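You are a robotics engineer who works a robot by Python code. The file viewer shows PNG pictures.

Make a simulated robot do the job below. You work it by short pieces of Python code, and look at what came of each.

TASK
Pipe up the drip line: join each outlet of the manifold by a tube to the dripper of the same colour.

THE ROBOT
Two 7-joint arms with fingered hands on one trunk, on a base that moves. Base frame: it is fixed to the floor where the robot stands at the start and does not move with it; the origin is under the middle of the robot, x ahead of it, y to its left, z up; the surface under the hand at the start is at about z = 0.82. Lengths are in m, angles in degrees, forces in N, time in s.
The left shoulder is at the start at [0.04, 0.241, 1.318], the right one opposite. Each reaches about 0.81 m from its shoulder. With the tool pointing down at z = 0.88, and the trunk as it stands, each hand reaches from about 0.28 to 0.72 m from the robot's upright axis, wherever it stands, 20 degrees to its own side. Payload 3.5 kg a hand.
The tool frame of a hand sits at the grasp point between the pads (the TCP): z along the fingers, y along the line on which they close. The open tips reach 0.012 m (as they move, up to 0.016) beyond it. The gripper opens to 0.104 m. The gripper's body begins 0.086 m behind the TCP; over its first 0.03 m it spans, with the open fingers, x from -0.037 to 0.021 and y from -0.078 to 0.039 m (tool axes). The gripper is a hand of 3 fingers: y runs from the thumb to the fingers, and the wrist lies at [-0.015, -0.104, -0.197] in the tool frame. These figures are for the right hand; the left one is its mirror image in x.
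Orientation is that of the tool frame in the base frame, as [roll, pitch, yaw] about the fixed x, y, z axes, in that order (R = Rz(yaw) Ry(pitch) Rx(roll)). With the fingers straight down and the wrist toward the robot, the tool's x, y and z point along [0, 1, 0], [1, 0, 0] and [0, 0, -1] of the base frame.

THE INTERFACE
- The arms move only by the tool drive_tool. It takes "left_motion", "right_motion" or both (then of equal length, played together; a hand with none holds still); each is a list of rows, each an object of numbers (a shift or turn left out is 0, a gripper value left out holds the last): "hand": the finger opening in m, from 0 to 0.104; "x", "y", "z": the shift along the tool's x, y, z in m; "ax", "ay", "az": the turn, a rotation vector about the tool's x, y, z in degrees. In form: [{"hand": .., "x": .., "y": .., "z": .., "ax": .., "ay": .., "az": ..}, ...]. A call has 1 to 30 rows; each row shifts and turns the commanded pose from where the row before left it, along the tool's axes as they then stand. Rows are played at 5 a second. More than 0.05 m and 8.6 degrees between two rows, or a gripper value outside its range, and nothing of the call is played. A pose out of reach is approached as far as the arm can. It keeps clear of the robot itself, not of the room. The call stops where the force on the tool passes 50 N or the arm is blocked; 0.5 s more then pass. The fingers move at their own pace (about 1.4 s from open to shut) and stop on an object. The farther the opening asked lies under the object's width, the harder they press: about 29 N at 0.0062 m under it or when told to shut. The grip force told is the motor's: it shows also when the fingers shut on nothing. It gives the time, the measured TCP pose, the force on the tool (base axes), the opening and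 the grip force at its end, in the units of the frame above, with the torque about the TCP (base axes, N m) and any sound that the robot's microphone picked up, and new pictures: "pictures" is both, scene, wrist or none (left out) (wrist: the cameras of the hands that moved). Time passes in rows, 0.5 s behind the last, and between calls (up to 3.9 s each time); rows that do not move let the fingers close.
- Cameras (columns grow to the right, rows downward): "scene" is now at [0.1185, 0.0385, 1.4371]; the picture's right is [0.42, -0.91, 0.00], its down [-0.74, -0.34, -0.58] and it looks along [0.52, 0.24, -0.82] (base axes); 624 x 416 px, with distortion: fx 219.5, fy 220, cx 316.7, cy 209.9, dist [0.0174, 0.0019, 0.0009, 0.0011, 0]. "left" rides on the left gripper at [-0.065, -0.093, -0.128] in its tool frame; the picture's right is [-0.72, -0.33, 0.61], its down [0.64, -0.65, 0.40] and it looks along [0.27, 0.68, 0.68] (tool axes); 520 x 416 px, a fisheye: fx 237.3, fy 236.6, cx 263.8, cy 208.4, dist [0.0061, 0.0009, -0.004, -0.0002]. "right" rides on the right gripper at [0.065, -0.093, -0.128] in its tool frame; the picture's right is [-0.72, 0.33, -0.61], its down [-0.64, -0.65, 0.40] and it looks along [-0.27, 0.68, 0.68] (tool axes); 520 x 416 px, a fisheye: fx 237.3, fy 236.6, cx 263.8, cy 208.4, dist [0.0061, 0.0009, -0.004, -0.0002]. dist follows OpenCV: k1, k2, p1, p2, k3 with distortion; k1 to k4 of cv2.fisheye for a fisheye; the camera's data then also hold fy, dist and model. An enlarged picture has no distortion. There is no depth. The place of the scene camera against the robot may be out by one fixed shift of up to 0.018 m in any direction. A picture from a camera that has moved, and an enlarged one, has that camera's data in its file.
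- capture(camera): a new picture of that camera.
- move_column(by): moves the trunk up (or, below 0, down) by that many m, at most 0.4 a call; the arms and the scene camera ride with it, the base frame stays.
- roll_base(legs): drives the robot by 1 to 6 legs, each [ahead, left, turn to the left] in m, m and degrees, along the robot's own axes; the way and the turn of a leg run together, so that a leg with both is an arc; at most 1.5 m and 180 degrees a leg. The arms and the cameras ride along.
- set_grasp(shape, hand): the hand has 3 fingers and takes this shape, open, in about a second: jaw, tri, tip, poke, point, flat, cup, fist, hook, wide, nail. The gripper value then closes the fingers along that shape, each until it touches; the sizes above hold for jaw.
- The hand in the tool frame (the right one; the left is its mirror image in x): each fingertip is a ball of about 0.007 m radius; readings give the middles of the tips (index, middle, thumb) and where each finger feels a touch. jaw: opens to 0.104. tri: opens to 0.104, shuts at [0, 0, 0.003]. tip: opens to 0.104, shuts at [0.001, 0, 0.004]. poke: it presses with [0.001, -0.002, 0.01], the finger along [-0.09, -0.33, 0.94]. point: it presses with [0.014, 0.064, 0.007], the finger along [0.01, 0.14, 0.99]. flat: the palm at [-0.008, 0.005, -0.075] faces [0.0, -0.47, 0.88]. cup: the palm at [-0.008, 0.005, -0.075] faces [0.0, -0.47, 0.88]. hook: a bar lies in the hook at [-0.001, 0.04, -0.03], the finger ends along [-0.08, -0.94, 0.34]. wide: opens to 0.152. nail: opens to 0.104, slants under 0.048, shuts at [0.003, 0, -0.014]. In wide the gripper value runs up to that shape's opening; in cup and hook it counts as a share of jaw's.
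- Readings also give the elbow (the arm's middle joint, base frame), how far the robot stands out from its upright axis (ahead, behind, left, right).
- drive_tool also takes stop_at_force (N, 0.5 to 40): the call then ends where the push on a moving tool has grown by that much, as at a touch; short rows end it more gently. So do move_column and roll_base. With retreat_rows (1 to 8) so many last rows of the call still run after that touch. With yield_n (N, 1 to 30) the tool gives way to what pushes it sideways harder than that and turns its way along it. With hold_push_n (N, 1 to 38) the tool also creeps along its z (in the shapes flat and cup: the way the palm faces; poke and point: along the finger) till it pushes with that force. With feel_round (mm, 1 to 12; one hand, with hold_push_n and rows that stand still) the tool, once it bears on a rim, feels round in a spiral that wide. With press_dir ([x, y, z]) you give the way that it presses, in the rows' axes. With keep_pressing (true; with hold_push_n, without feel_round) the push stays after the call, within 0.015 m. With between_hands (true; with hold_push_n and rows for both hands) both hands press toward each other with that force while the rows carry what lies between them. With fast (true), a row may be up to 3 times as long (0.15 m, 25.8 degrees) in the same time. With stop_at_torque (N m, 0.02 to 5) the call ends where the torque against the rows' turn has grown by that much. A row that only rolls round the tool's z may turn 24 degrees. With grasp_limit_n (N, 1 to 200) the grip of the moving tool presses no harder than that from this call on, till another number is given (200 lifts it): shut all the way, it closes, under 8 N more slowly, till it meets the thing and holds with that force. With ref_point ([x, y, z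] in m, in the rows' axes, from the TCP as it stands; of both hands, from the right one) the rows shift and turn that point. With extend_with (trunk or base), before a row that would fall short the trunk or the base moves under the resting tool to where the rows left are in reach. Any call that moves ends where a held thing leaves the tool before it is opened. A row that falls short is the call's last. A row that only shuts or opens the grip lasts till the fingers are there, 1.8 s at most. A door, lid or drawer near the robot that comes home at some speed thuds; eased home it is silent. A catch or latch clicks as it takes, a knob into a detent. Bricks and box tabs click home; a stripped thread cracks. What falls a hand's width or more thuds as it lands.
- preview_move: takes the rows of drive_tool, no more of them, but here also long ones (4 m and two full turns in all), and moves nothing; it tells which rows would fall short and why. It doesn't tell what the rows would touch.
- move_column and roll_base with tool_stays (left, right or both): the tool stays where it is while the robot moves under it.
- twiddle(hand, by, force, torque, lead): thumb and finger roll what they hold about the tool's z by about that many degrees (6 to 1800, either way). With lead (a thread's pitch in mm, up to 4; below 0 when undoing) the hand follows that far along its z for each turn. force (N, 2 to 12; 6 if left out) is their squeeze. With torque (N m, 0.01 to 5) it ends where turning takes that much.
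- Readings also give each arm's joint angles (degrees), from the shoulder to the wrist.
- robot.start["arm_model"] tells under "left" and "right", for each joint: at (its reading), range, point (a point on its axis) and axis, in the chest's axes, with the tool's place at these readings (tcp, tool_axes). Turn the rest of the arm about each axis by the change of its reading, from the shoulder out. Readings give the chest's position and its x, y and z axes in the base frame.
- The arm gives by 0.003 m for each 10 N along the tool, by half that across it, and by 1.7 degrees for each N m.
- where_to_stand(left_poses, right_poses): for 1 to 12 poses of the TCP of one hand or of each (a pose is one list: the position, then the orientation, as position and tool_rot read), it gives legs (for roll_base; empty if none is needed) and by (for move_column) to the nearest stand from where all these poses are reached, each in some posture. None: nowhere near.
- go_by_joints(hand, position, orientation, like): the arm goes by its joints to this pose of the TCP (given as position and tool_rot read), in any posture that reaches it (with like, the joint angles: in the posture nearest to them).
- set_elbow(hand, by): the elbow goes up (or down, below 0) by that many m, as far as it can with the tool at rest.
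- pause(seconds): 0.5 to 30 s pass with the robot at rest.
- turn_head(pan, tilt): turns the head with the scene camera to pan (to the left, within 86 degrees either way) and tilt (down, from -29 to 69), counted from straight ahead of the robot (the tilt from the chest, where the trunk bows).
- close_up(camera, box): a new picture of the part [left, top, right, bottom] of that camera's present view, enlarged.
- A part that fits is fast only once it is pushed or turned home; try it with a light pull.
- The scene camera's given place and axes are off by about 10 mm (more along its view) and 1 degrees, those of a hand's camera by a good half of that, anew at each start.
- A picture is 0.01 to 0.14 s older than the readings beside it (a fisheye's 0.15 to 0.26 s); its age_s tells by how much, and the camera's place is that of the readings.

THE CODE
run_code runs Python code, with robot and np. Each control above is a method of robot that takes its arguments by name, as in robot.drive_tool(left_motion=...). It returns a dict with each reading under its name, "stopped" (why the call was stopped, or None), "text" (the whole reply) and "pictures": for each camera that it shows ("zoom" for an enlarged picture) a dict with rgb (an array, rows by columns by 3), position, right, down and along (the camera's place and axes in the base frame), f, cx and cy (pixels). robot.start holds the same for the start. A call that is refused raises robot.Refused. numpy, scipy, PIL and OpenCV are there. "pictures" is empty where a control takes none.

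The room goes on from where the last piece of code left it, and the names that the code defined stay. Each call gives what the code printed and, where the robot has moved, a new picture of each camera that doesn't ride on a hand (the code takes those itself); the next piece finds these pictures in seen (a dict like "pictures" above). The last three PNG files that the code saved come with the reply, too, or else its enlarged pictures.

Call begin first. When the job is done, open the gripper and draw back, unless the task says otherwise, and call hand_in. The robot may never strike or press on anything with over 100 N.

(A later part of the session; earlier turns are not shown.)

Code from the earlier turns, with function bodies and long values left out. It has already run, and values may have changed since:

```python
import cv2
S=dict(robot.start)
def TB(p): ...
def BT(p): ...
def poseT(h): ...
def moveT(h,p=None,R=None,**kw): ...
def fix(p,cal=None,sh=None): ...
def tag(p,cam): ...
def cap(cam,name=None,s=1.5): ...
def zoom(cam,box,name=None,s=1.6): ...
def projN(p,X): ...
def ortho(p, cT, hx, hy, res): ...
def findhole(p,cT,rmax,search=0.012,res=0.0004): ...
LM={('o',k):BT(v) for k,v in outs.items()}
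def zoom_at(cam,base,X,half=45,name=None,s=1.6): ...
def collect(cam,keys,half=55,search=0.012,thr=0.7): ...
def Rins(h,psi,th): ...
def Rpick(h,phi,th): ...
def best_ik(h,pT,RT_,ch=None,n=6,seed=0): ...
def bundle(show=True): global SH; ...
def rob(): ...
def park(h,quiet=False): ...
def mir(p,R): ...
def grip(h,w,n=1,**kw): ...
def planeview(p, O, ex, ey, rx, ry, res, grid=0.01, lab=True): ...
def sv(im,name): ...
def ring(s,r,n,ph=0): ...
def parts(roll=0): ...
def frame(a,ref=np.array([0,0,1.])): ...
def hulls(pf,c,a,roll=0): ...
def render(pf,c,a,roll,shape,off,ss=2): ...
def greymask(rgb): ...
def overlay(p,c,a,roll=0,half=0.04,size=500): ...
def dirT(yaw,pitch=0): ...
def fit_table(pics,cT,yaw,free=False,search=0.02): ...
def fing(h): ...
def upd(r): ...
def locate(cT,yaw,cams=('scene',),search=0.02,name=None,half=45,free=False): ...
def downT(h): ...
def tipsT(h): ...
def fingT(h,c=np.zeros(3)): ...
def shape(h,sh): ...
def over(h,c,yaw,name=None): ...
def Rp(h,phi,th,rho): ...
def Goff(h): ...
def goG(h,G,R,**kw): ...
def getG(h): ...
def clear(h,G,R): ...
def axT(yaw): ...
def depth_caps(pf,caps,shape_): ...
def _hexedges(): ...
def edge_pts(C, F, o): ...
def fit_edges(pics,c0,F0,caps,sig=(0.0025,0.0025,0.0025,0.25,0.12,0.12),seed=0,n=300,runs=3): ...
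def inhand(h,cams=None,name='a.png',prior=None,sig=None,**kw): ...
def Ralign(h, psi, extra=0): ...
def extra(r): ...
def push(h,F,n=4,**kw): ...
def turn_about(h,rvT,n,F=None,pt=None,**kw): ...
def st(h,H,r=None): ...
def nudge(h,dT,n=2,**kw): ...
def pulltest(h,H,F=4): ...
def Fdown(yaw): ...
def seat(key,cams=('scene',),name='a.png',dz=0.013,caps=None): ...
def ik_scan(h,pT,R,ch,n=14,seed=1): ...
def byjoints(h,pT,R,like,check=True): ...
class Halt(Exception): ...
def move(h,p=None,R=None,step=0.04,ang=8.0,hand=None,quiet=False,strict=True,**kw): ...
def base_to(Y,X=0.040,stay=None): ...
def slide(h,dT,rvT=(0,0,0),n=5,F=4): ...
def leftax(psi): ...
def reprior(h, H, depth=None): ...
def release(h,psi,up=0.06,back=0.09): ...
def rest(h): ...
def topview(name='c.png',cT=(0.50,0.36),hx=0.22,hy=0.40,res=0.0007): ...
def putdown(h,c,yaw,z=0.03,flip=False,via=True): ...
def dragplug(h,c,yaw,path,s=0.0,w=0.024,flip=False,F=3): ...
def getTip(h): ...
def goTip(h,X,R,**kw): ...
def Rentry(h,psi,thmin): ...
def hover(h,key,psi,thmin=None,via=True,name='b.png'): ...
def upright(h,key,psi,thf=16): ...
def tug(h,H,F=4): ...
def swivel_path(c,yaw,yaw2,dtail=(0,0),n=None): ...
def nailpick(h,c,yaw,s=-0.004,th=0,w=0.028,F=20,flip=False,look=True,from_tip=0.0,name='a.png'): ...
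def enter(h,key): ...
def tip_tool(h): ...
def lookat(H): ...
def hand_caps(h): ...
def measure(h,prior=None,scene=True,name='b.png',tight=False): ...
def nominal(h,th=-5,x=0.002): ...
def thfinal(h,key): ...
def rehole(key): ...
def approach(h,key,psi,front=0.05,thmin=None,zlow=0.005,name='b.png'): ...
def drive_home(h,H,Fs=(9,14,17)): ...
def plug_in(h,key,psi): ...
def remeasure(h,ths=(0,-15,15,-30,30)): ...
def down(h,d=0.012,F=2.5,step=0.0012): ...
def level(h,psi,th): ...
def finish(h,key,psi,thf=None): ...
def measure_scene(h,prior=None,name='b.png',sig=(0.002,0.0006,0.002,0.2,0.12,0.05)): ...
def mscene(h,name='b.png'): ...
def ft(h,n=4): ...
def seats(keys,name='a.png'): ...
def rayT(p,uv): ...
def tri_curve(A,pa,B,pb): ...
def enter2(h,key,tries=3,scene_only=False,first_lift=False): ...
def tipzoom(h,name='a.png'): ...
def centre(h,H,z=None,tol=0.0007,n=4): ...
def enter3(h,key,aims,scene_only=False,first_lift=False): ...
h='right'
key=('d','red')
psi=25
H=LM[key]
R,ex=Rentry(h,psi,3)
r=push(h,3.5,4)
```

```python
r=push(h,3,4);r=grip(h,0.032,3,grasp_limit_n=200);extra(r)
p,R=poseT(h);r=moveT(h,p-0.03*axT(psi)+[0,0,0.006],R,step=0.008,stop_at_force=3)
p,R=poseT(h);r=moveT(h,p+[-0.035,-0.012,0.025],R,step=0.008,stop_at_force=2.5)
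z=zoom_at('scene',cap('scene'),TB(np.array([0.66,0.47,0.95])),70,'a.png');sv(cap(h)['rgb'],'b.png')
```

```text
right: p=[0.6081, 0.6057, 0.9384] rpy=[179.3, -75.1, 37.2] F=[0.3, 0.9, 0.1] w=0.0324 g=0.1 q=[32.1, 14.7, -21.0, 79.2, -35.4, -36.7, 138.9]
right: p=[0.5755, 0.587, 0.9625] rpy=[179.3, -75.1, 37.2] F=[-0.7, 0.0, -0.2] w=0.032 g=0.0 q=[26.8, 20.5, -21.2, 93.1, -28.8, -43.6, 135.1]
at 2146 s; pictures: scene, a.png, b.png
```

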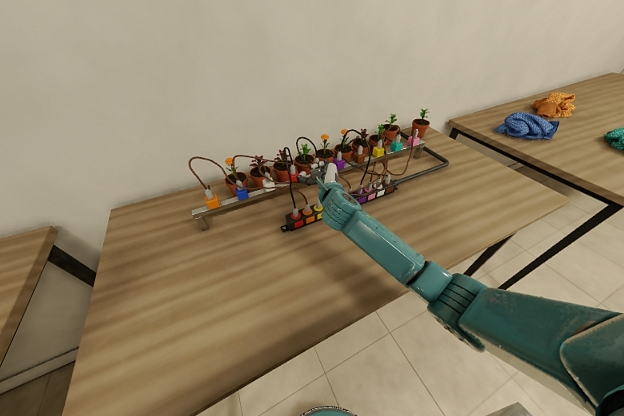

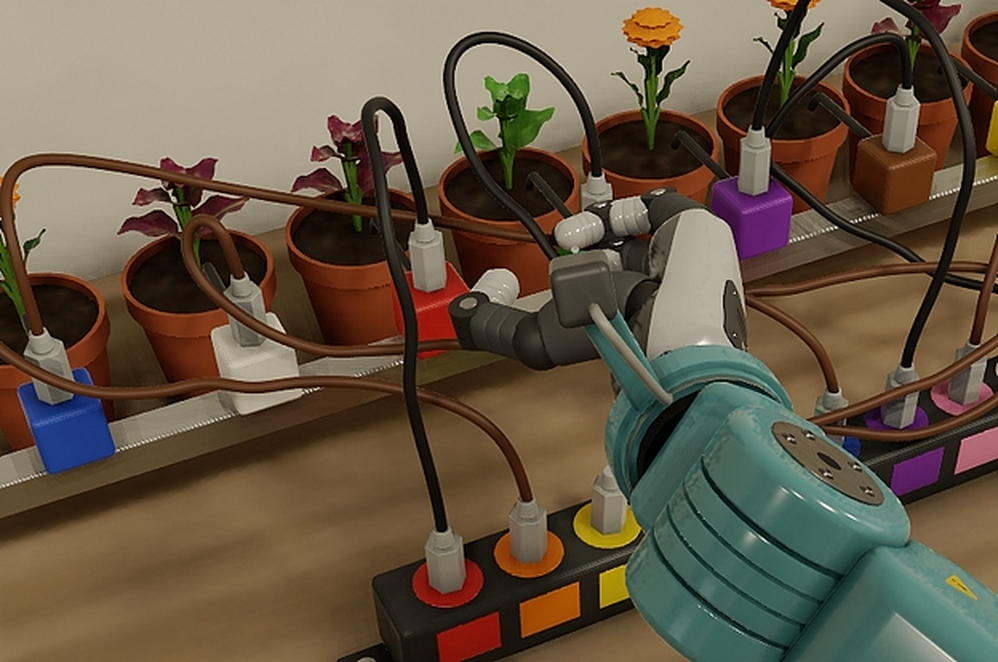

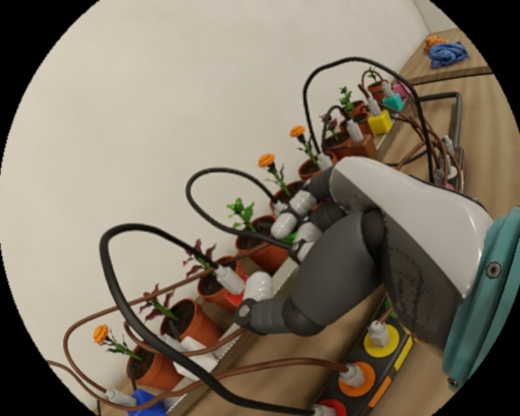

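```python
p,R=poseT(h);r=moveT(h,p+[-0.05,0.0,0.05],R,step=0.008,stop_at_force=2.5)
p,R=poseT(h);r=moveT(h,p+[-0.06,-0.03,0.04],R,step=0.012,stop_at_force=2.5)
c,hd=rob();moveT(h,[0.50,c[1]-0.36,1.10],Rins(h,55,50))
base_to(0.55,0.06)
upd(robot.turn_head(pan=0,tilt=45))
OUT=['red','orange','yellow','green','teal','blue','purple','pink','white','brown'];DR=['orange','blue','white','red','green','purple','brown','yellow','teal','pink']
z=zoom_at('scene',cap('scene'),TB(np.array([0.67,0.53,0.93])),90,'a.png')
seats([('d',c) for c in DR[:5]]+[('o',c) for c in OUT[:5]],'b.png')
```

```text
right: p=[0.5267, 0.5765, 1.0144] rpy=[179.3, -75.1, 37.2] F=[-0.5, 0.3, 0.4] w=0.0315 g=0.1 q=[21.9, 25.8, -19.9, 111.8, -22.0, -55.6, 129.5]
right: p=[0.474, 0.534, 1.0541] rpy=[179.3, -75.1, 37.2] F=[-0.1, -0.6, 0.0] w=0.0315 g=0.0 q=[13.7, 34.3, -12.9, 128.6, -14.2, -62.9, 127.4]
right: p=[0.4189, 0.4472, 1.0996] rpy=[-179.8, -39.9, 66.9] F=[0.5, 0.6, 0.3] w=0.0315 g=0.0 q=[-6.1, 79.2, 25.3, 126.7, 63.6, -59.7, 85.5]
base (array([0.062 , 0.5517, 1.217 ]), np.float64(0.29909754825998824))
('d', 'orange') centre-hole [ 0.3 -0.4 13. ] gap 1.0 tilt [-0.4 -0.1] vertex 28 [0.509, 0.53, 0.527]
('d', 'blue') centre-hole [-0.2  0.4 11.7] gap -0.3 tilt [1.1 0.8] vertex 36 [0.428, 0.439, 0.445]
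('d', 'white') centre-hole [ 0.   0.3 12.1] gap 0.1 tilt [ 0.6 -2. ] vertex 8 [0.424, 0.422, 0.402]
('d', 'red') centre-hole [ 0.   0.7 12.4] gap 0.4 tilt [-0.5 -0.5] vertex 30 [0.519, 0.543, 0.543]
('d', 'green') centre-hole [ 0.2  0.6 12.5] gap 0.5 tilt [ 0.6 -0.4] vertex 36 [0.558, 0.569, 0.575]
('o', 'red') centre-hole [ 0.2  0.  13.2] gap 1.2 tilt [-0.6  0.1] vertex 22 [0.492, 0.503, 0.494]
('o', 'orange') centre-hole [ 0.3  0.2 13.6] gap 1.6 tilt [-1.3 -0.5] vertex 13 [0.468, 0.47, 0.456]
('o', 'yellow') centre-hole [-0.1 -0.1 12.7] gap 0.7 tilt [2.6 1.8] vertex 16 [0.453, 0.46, 0.442]
('o', 'green') centre-hole [ 0.5  0.8 13.4] gap 1.4 tilt [-0.6  0.2] vertex 11 [0.425, 0.425, 0.397]
('o', 'teal') centre-hole [ 0.3  0.6 12. ] gap -0.0 tilt [ 0.6 -0.9] vertex 11 [0.401, 0.402, 0.379]
at 2158 s; pictures: scene, a.png, b.png
```

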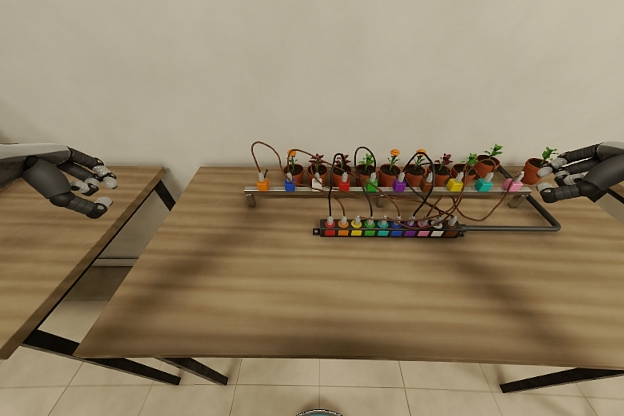

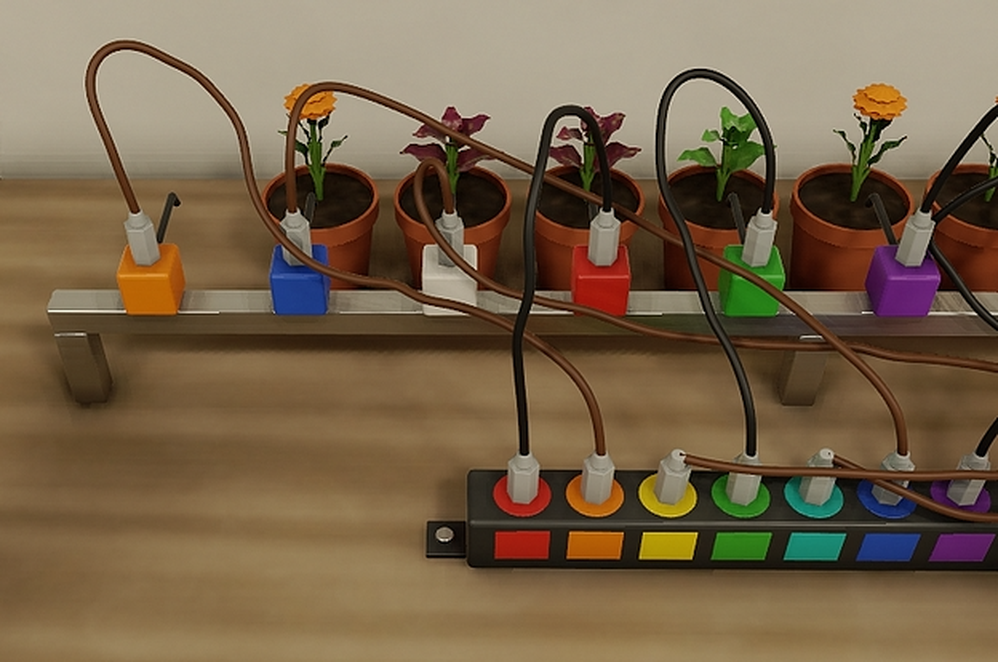

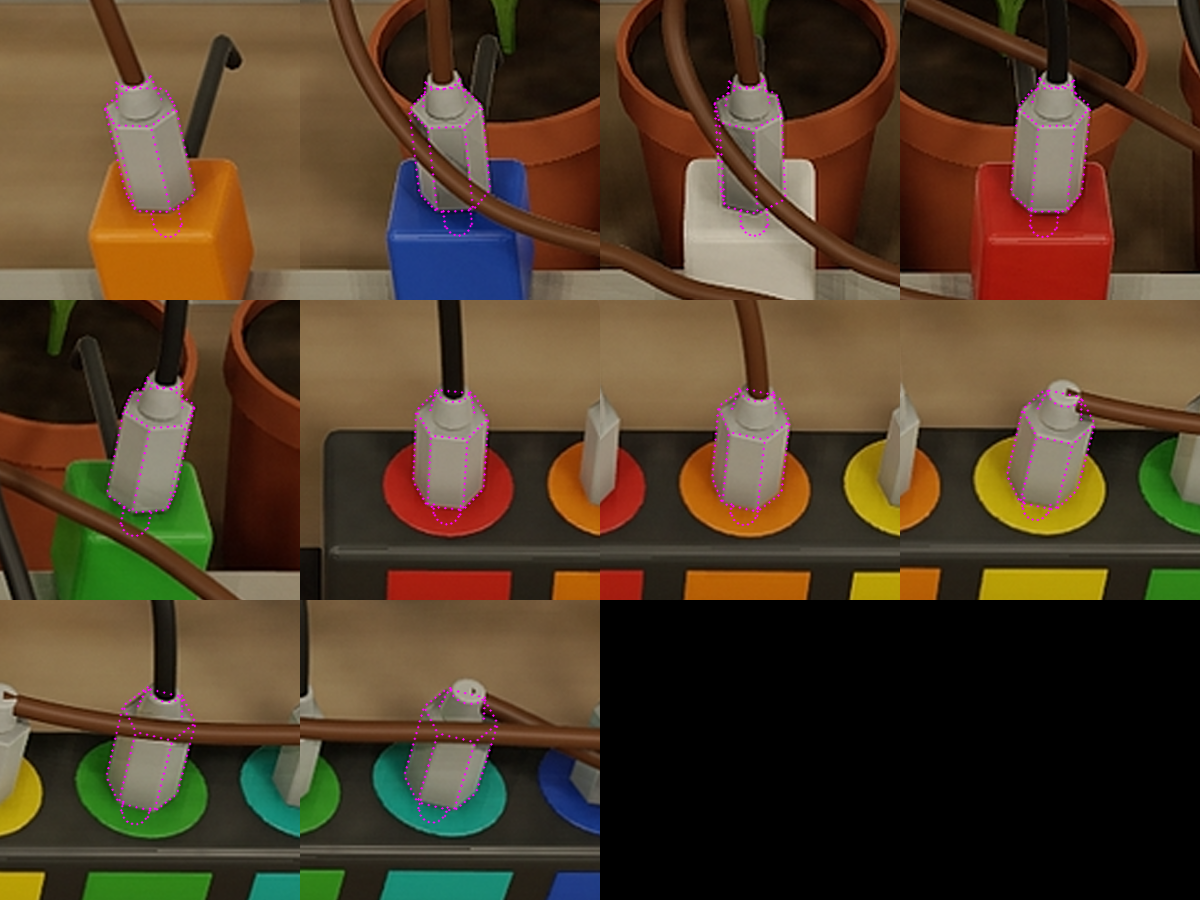

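```python
base_to(0.19,0.06)
z=zoom_at('scene',cap('scene'),TB(np.array([0.67,0.17,0.92])),90,'a.png')
seats([('d',c) for c in DR[5:]]+[('o',c) for c in OUT[5:]],'b.png')
P0=robot.start['pictures']['scene'];P1=cap('scene')
try: P0=tag(P0,'scene')
except Exception as e: print(e)
ims=[ortho(P,[0.80,0.27,0.90],0.11,0.60,0.001)[0] for P in(P0,P1)]
sv(np.vstack(ims),'c.png')
```

```text
base (array([0.0593, 0.1976, 1.217 ]), np.float64(0.3929914801575016))
('d', 'purple') centre-hole [-0.1 -0.  12.3] gap 0.3 tilt [-0.2  0.8] vertex 35 [0.496, 0.509, 0.515]
('d', 'brown') centre-hole [ 0.1 -0.7 12.6] gap 0.6 tilt [-0.7  0.2] vertex 46 [0.535, 0.522, 0.541]
('d', 'yellow') centre-hole [-0.  -0.2 12.3] gap 0.3 tilt [-0.8  0.2] vertex 31 [0.542, 0.563, 0.565]
('d', 'teal') centre-hole [ 0.   0.2 11.9] gap -0.1 tilt [-2.5  0.4] vertex 36 [0.514, 0.523, 0.531]
('d', 'pink') centre-hole [-0.2  0.6 10.9] gap -1.1 tilt [ 1.4 -0.1] vertex 26 [0.378, 0.398, 0.393]
('o', 'blue') centre-hole [ 0.5 -0.7 13.6] gap 1.6 tilt [-0.7 -0.8] vertex 16 [0.316, 0.323, 0.305]
('o', 'purple') centre-hole [ 0.6 -0.9 14. ] gap 2.0 tilt [0.4 0.8] vertex 36 [0.413, 0.423, 0.428]
('o', 'pink') centre-hole [ 0.3 -1.  13.1] gap 1.1 tilt [0. 2.] vertex 21 [0.295, 0.309, 0.298]
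('o', 'white') centre-hole [ 0.1  0.4 13.2] gap 1.2 tilt [-1.5 -1.9] vertex 21 [0.354, 0.367, 0.351]
('o', 'brown') centre-hole [ 0.1 -0.4 13. ] gap 1.0 tilt [ 2.4 -0.1] vertex 35 [0.488, 0.5, 0.505]
at 2160 s; pictures: scene, a.png, b.png, c.png
```

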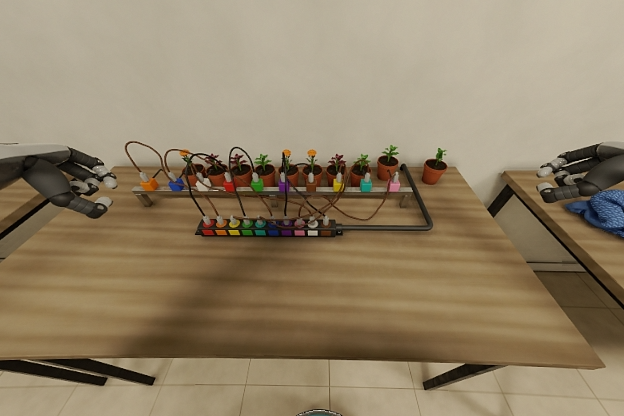

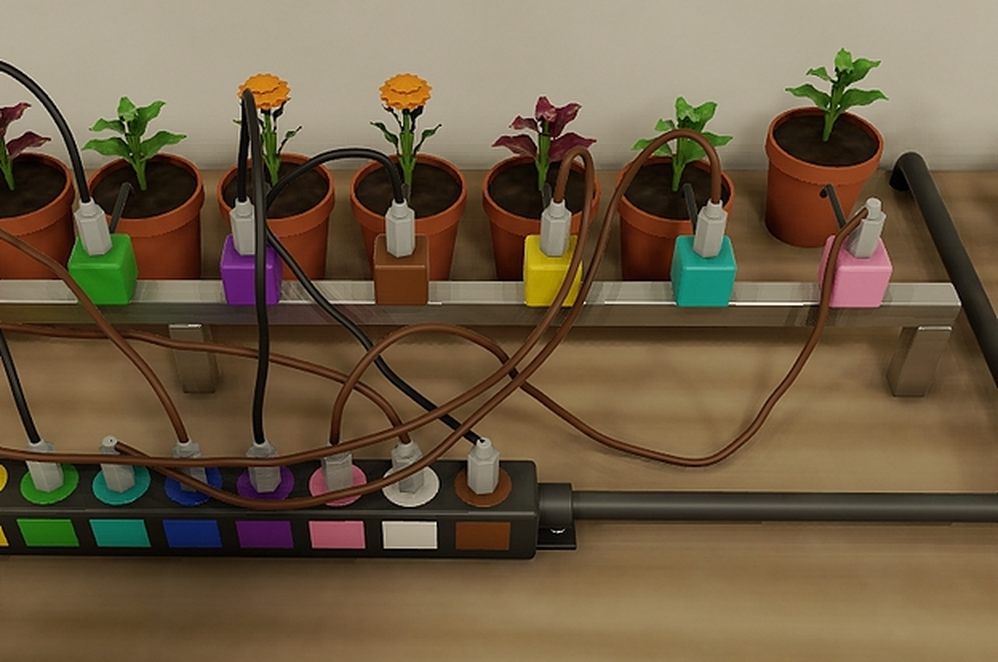

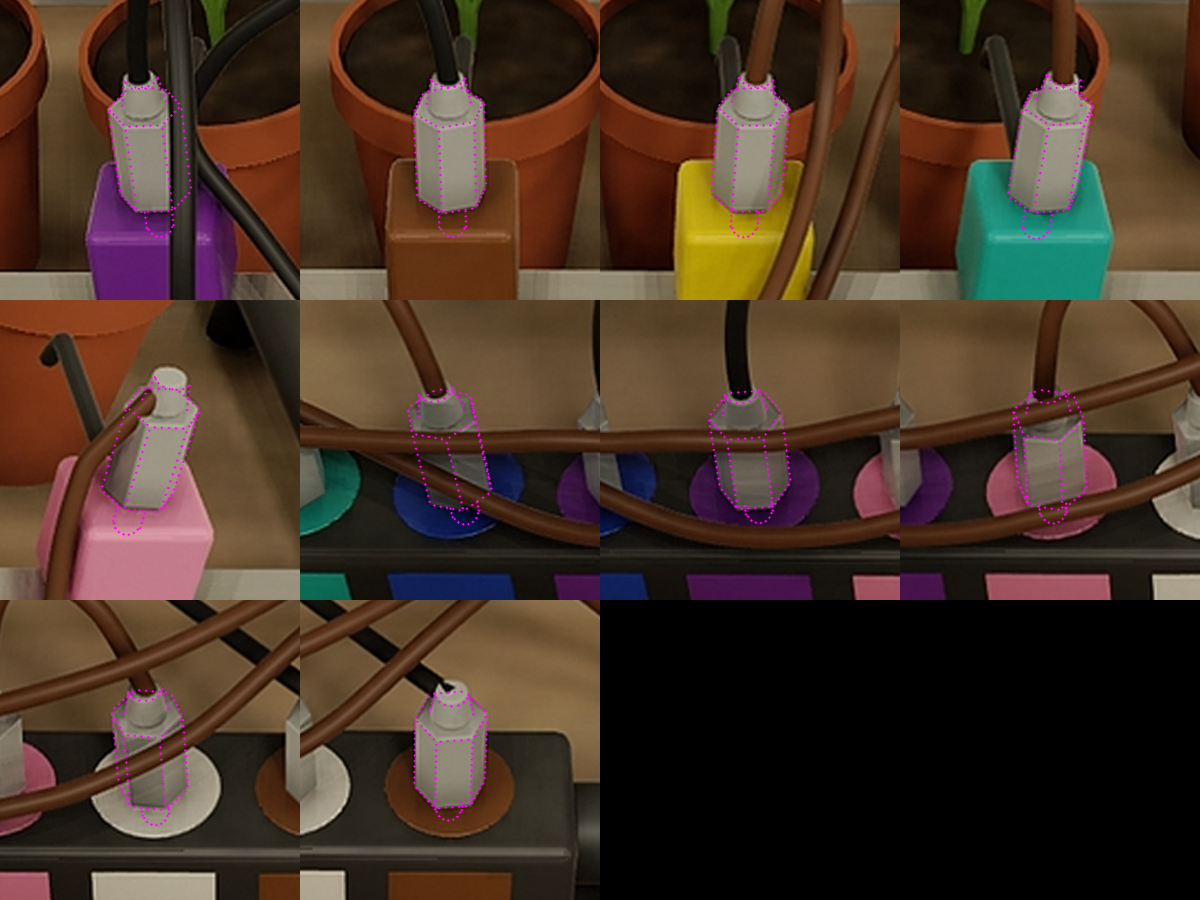

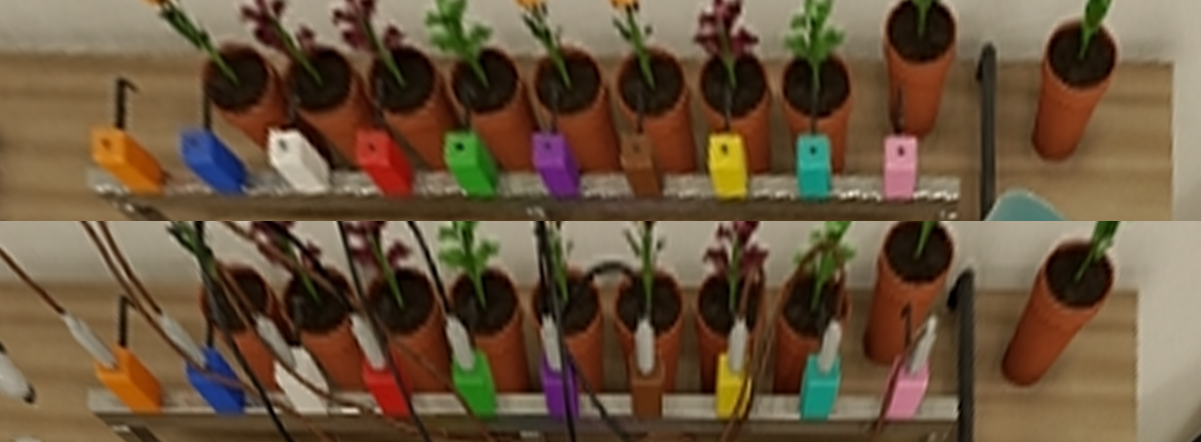

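```python
h='left';base_to(0.13,0.04)
R=Rins(h,-18,8)
goG(h,[0.50,0.39,0.96],Rins(h,-35,30),step=0.03,quiet=True)
r=goG(h,[0.525,0.37,0.885],R,step=0.015,stop_at_force=3,strict=False);upd(robot.pause(seconds=0.5))
b=cap(h);print(BT(fix(b)['position']));ims=[]
for c in ['green','teal','blue','purple','pink','white']:
    z=zoom_at(h,b,TB(LM[('o',c)]+[0,0,0.012]),30);ims.append(cv2.resize((255*(z['rgb']/255.)**0.75).astype(np.uint8),(430,430),interpolation=cv2.INTER_CUBIC))
sv(np.vstack([np.hstack(ims[:3]),np.hstack(ims[3:])]),'a.png');sv(b['rgb'],'b.png')
```

```text
base (array([0.0404, 0.1288, 1.217 ]), np.float64(0.3873554810794797))
left: p=[0.4509, 0.47, 0.8797] rpy=[-179.1, 81.9, 174.7] F=[0.1, 1.1, 0.2] w=0.0328 g=0.0 q=[1.5, 11.7, -19.7, 100.0, -69.8, -40.4, 166.2]
[0.4099 0.3167 0.9609]
at 2168 s; pictures: scene, a.png, b.png
```

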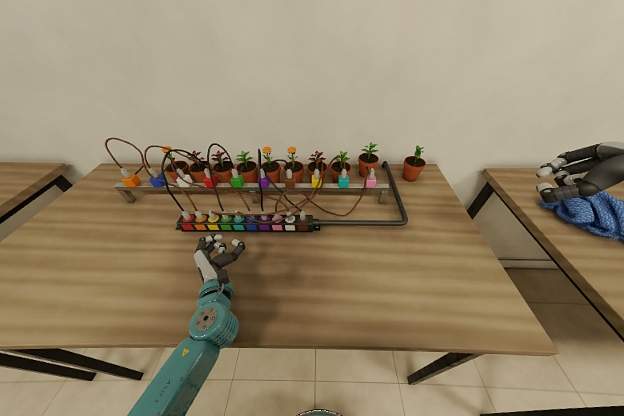

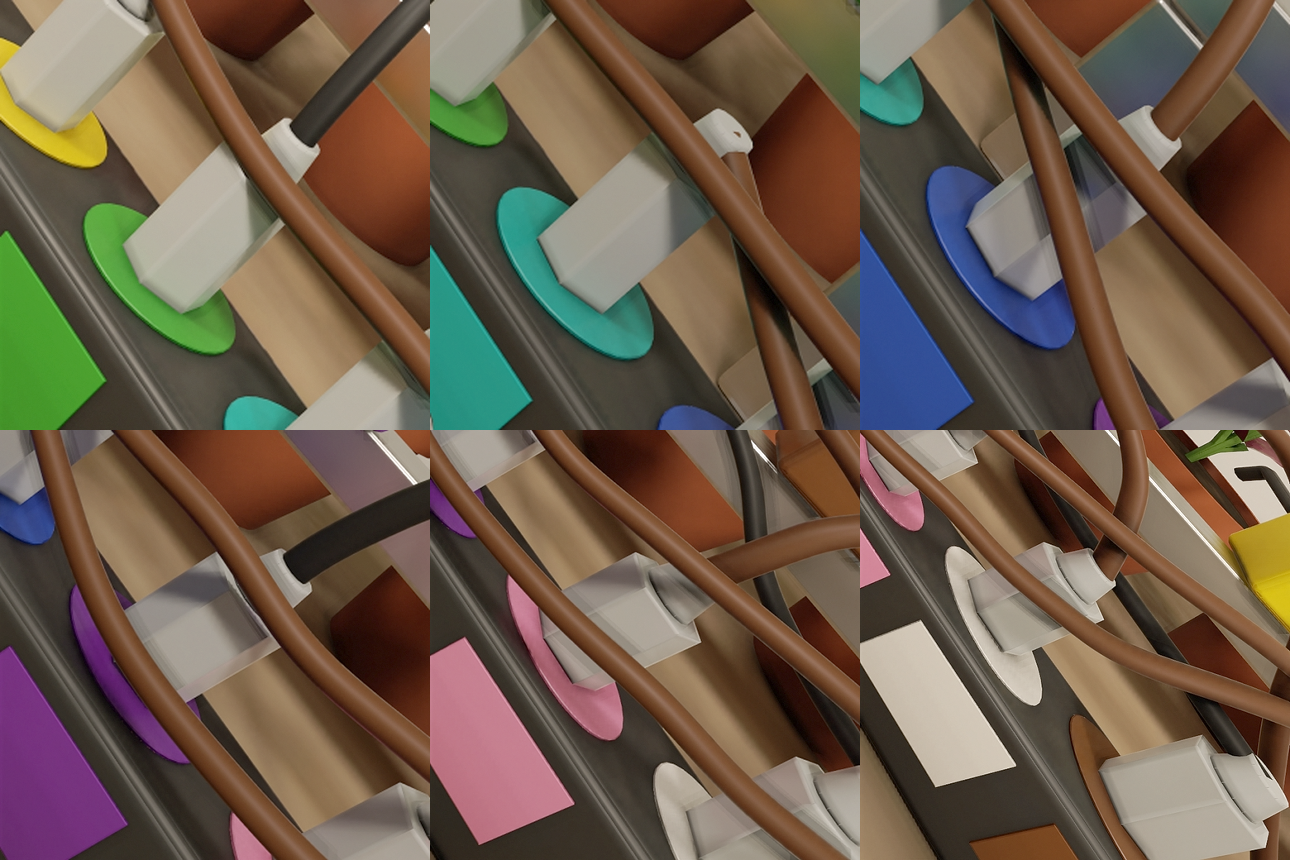

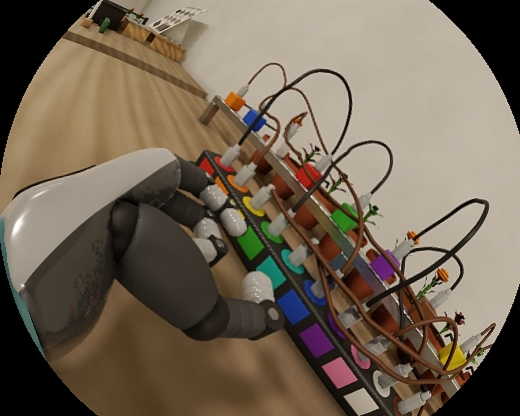

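```python
r=goG(h,[0.545,0.36,0.975],Rins(h,-25,20),step=0.02,stop_at_force=3,strict=False,quiet=True);upd(robot.pause(seconds=0.5))
b=cap(h);print(BT(fix(b)['position']));ims=[]
for c in ['blue','purple','pink']:
    z=zoom_at(h,b,TB(LM[('o',c)]+[0,0,0.012]),28);ims.append(cv2.resize((255*(z['rgb']/255.)**0.75).astype(np.uint8),(430,430),interpolation=cv2.INTER_CUBIC))
sv(np.hstack(ims),'a.png')
for c in ['green','teal','blue','purple','pink','white']: seat(('o',c),(h,),name=None)
```

```text
[0.4403 0.313  1.0686]
('o', 'green') centre-hole [ 1.2  0.1 10.8] gap -1.2 tilt [0.4 0.8] vertex 12 [0.341, 0.357, 0.329]
('o', 'teal') centre-hole [-0.4  0.4 12.6] gap 0.6 tilt [-0.1  0.5] vertex 20 [0.561, 0.57, 0.54]
('o', 'blue') centre-hole [-0.2 -0.5 11.5] gap -0.5 tilt [-5.9  2.5] vertex 13 [0.227, 0.234, 0.152]
('o', 'purple') centre-hole [ 0.5 -0.4 11.6] gap -0.4 tilt [0.7 0.8] vertex -24 [0.445, 0.434, 0.442]
('o', 'pink') centre-hole [ 0.4 -0.7 11.5] gap -0.5 tilt [-1.1  0.9] vertex 25 [0.402, 0.42, 0.416]
('o', 'white') centre-hole [ 0.3  0.6 11.3] gap -0.7 tilt [-0.5 -2.5] vertex 22 [0.327, 0.396, 0.385]
at 2172 s; pictures: scene, a.png
```

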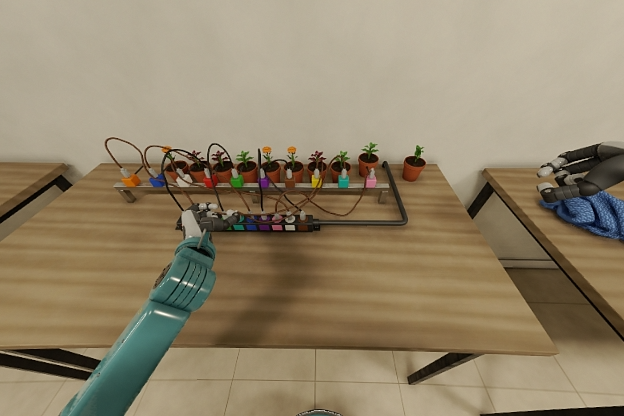

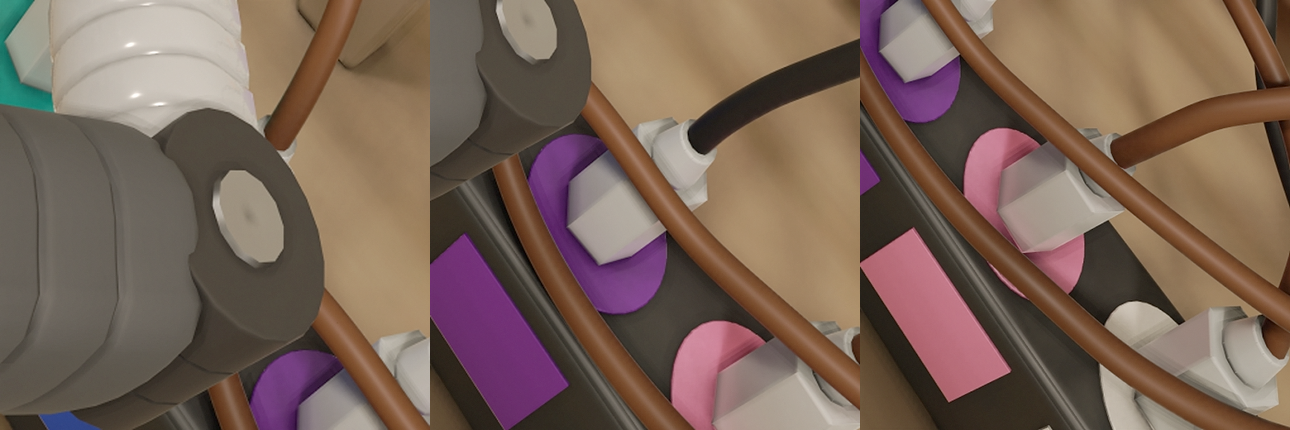

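```python
p,R=poseT(h);moveT(h,p+[-0.05,0.03,0.06],R,step=0.02,quiet=True);rest(h)
base_to(0.33,-0.08)
r=upd(robot.drive_tool(left_motion=[dict(hand=0.09)]*3,right_motion=[dict(hand=0.09)]*3,grasp_limit_n=200));extra(r)
r=upd(robot.pause(seconds=3));extra(r)
upd(robot.turn_head(pan=0,tilt=38))
print(poseT('left')[0],poseT('right')[0],S['left_gripper_width'],S['right_gripper_width'])
z=zoom_at('scene',cap('scene'),TB(np.array([0.68,0.34,0.92])),130,'a.png',2.0)
```

```text
left: p=[0.3649, 0.5452, 1.0991] rpy=[179.7, 24.9, 126.6] F=[-0.1, 0.2, 0.2] w=0.0328 g=0.1 q=[40.0, 69.0, -10.8, 126.6, 63.1, -83.9, 71.7]
base (array([-0.0804,  0.3288,  1.2172]), np.float64(0.3873554810794797))
[0.3514 0.6574 1.0992] [ 0.3639 -0.0311  1.0994] 0.0927 0.0938
at 2184 s; pictures: scene, a.png
```

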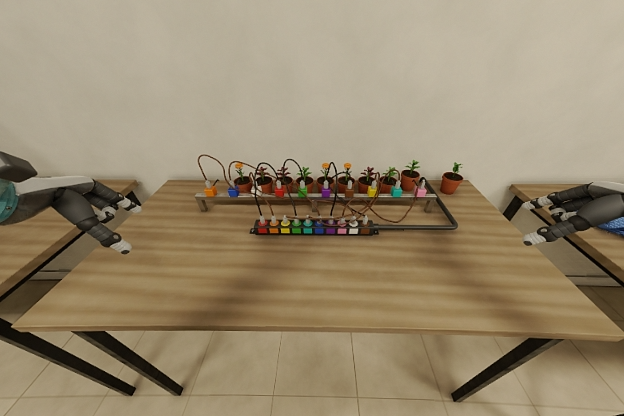

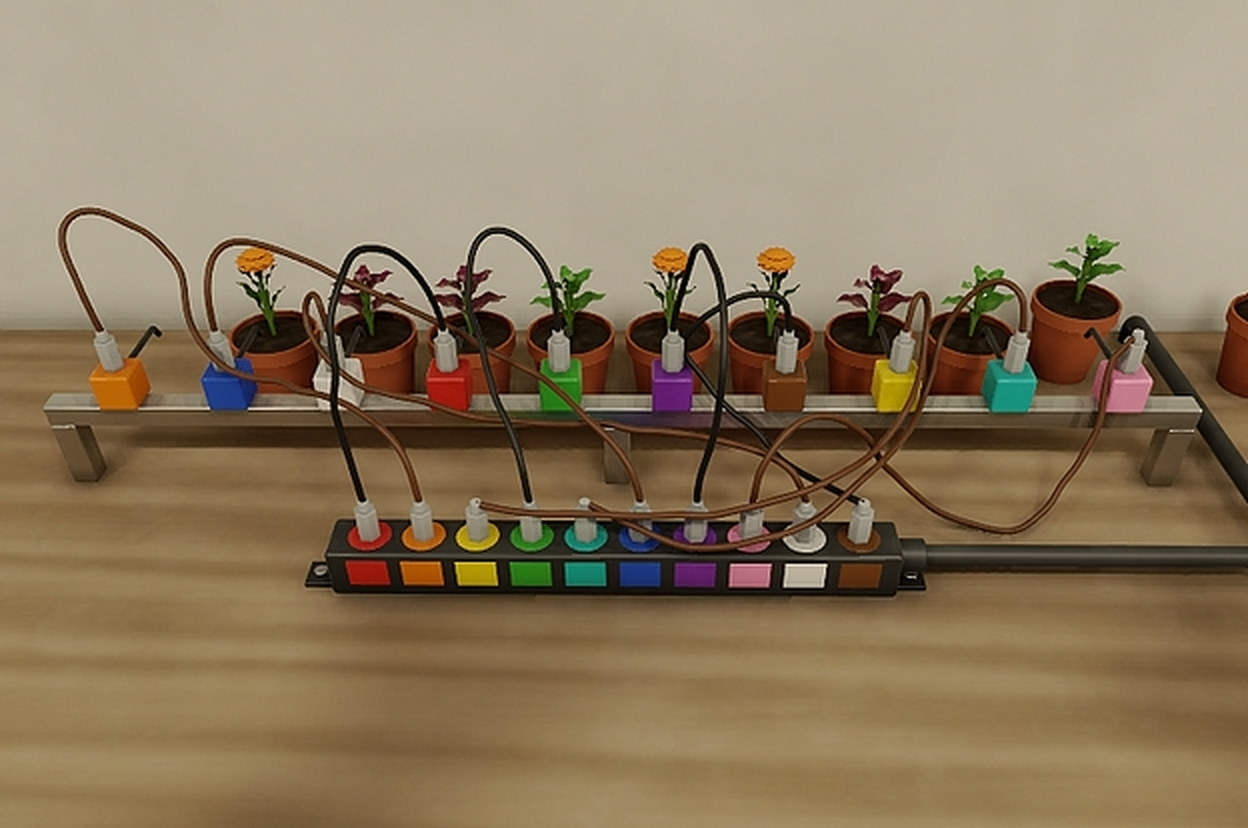

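Request:
hand_in()

```text
Handed in.
```

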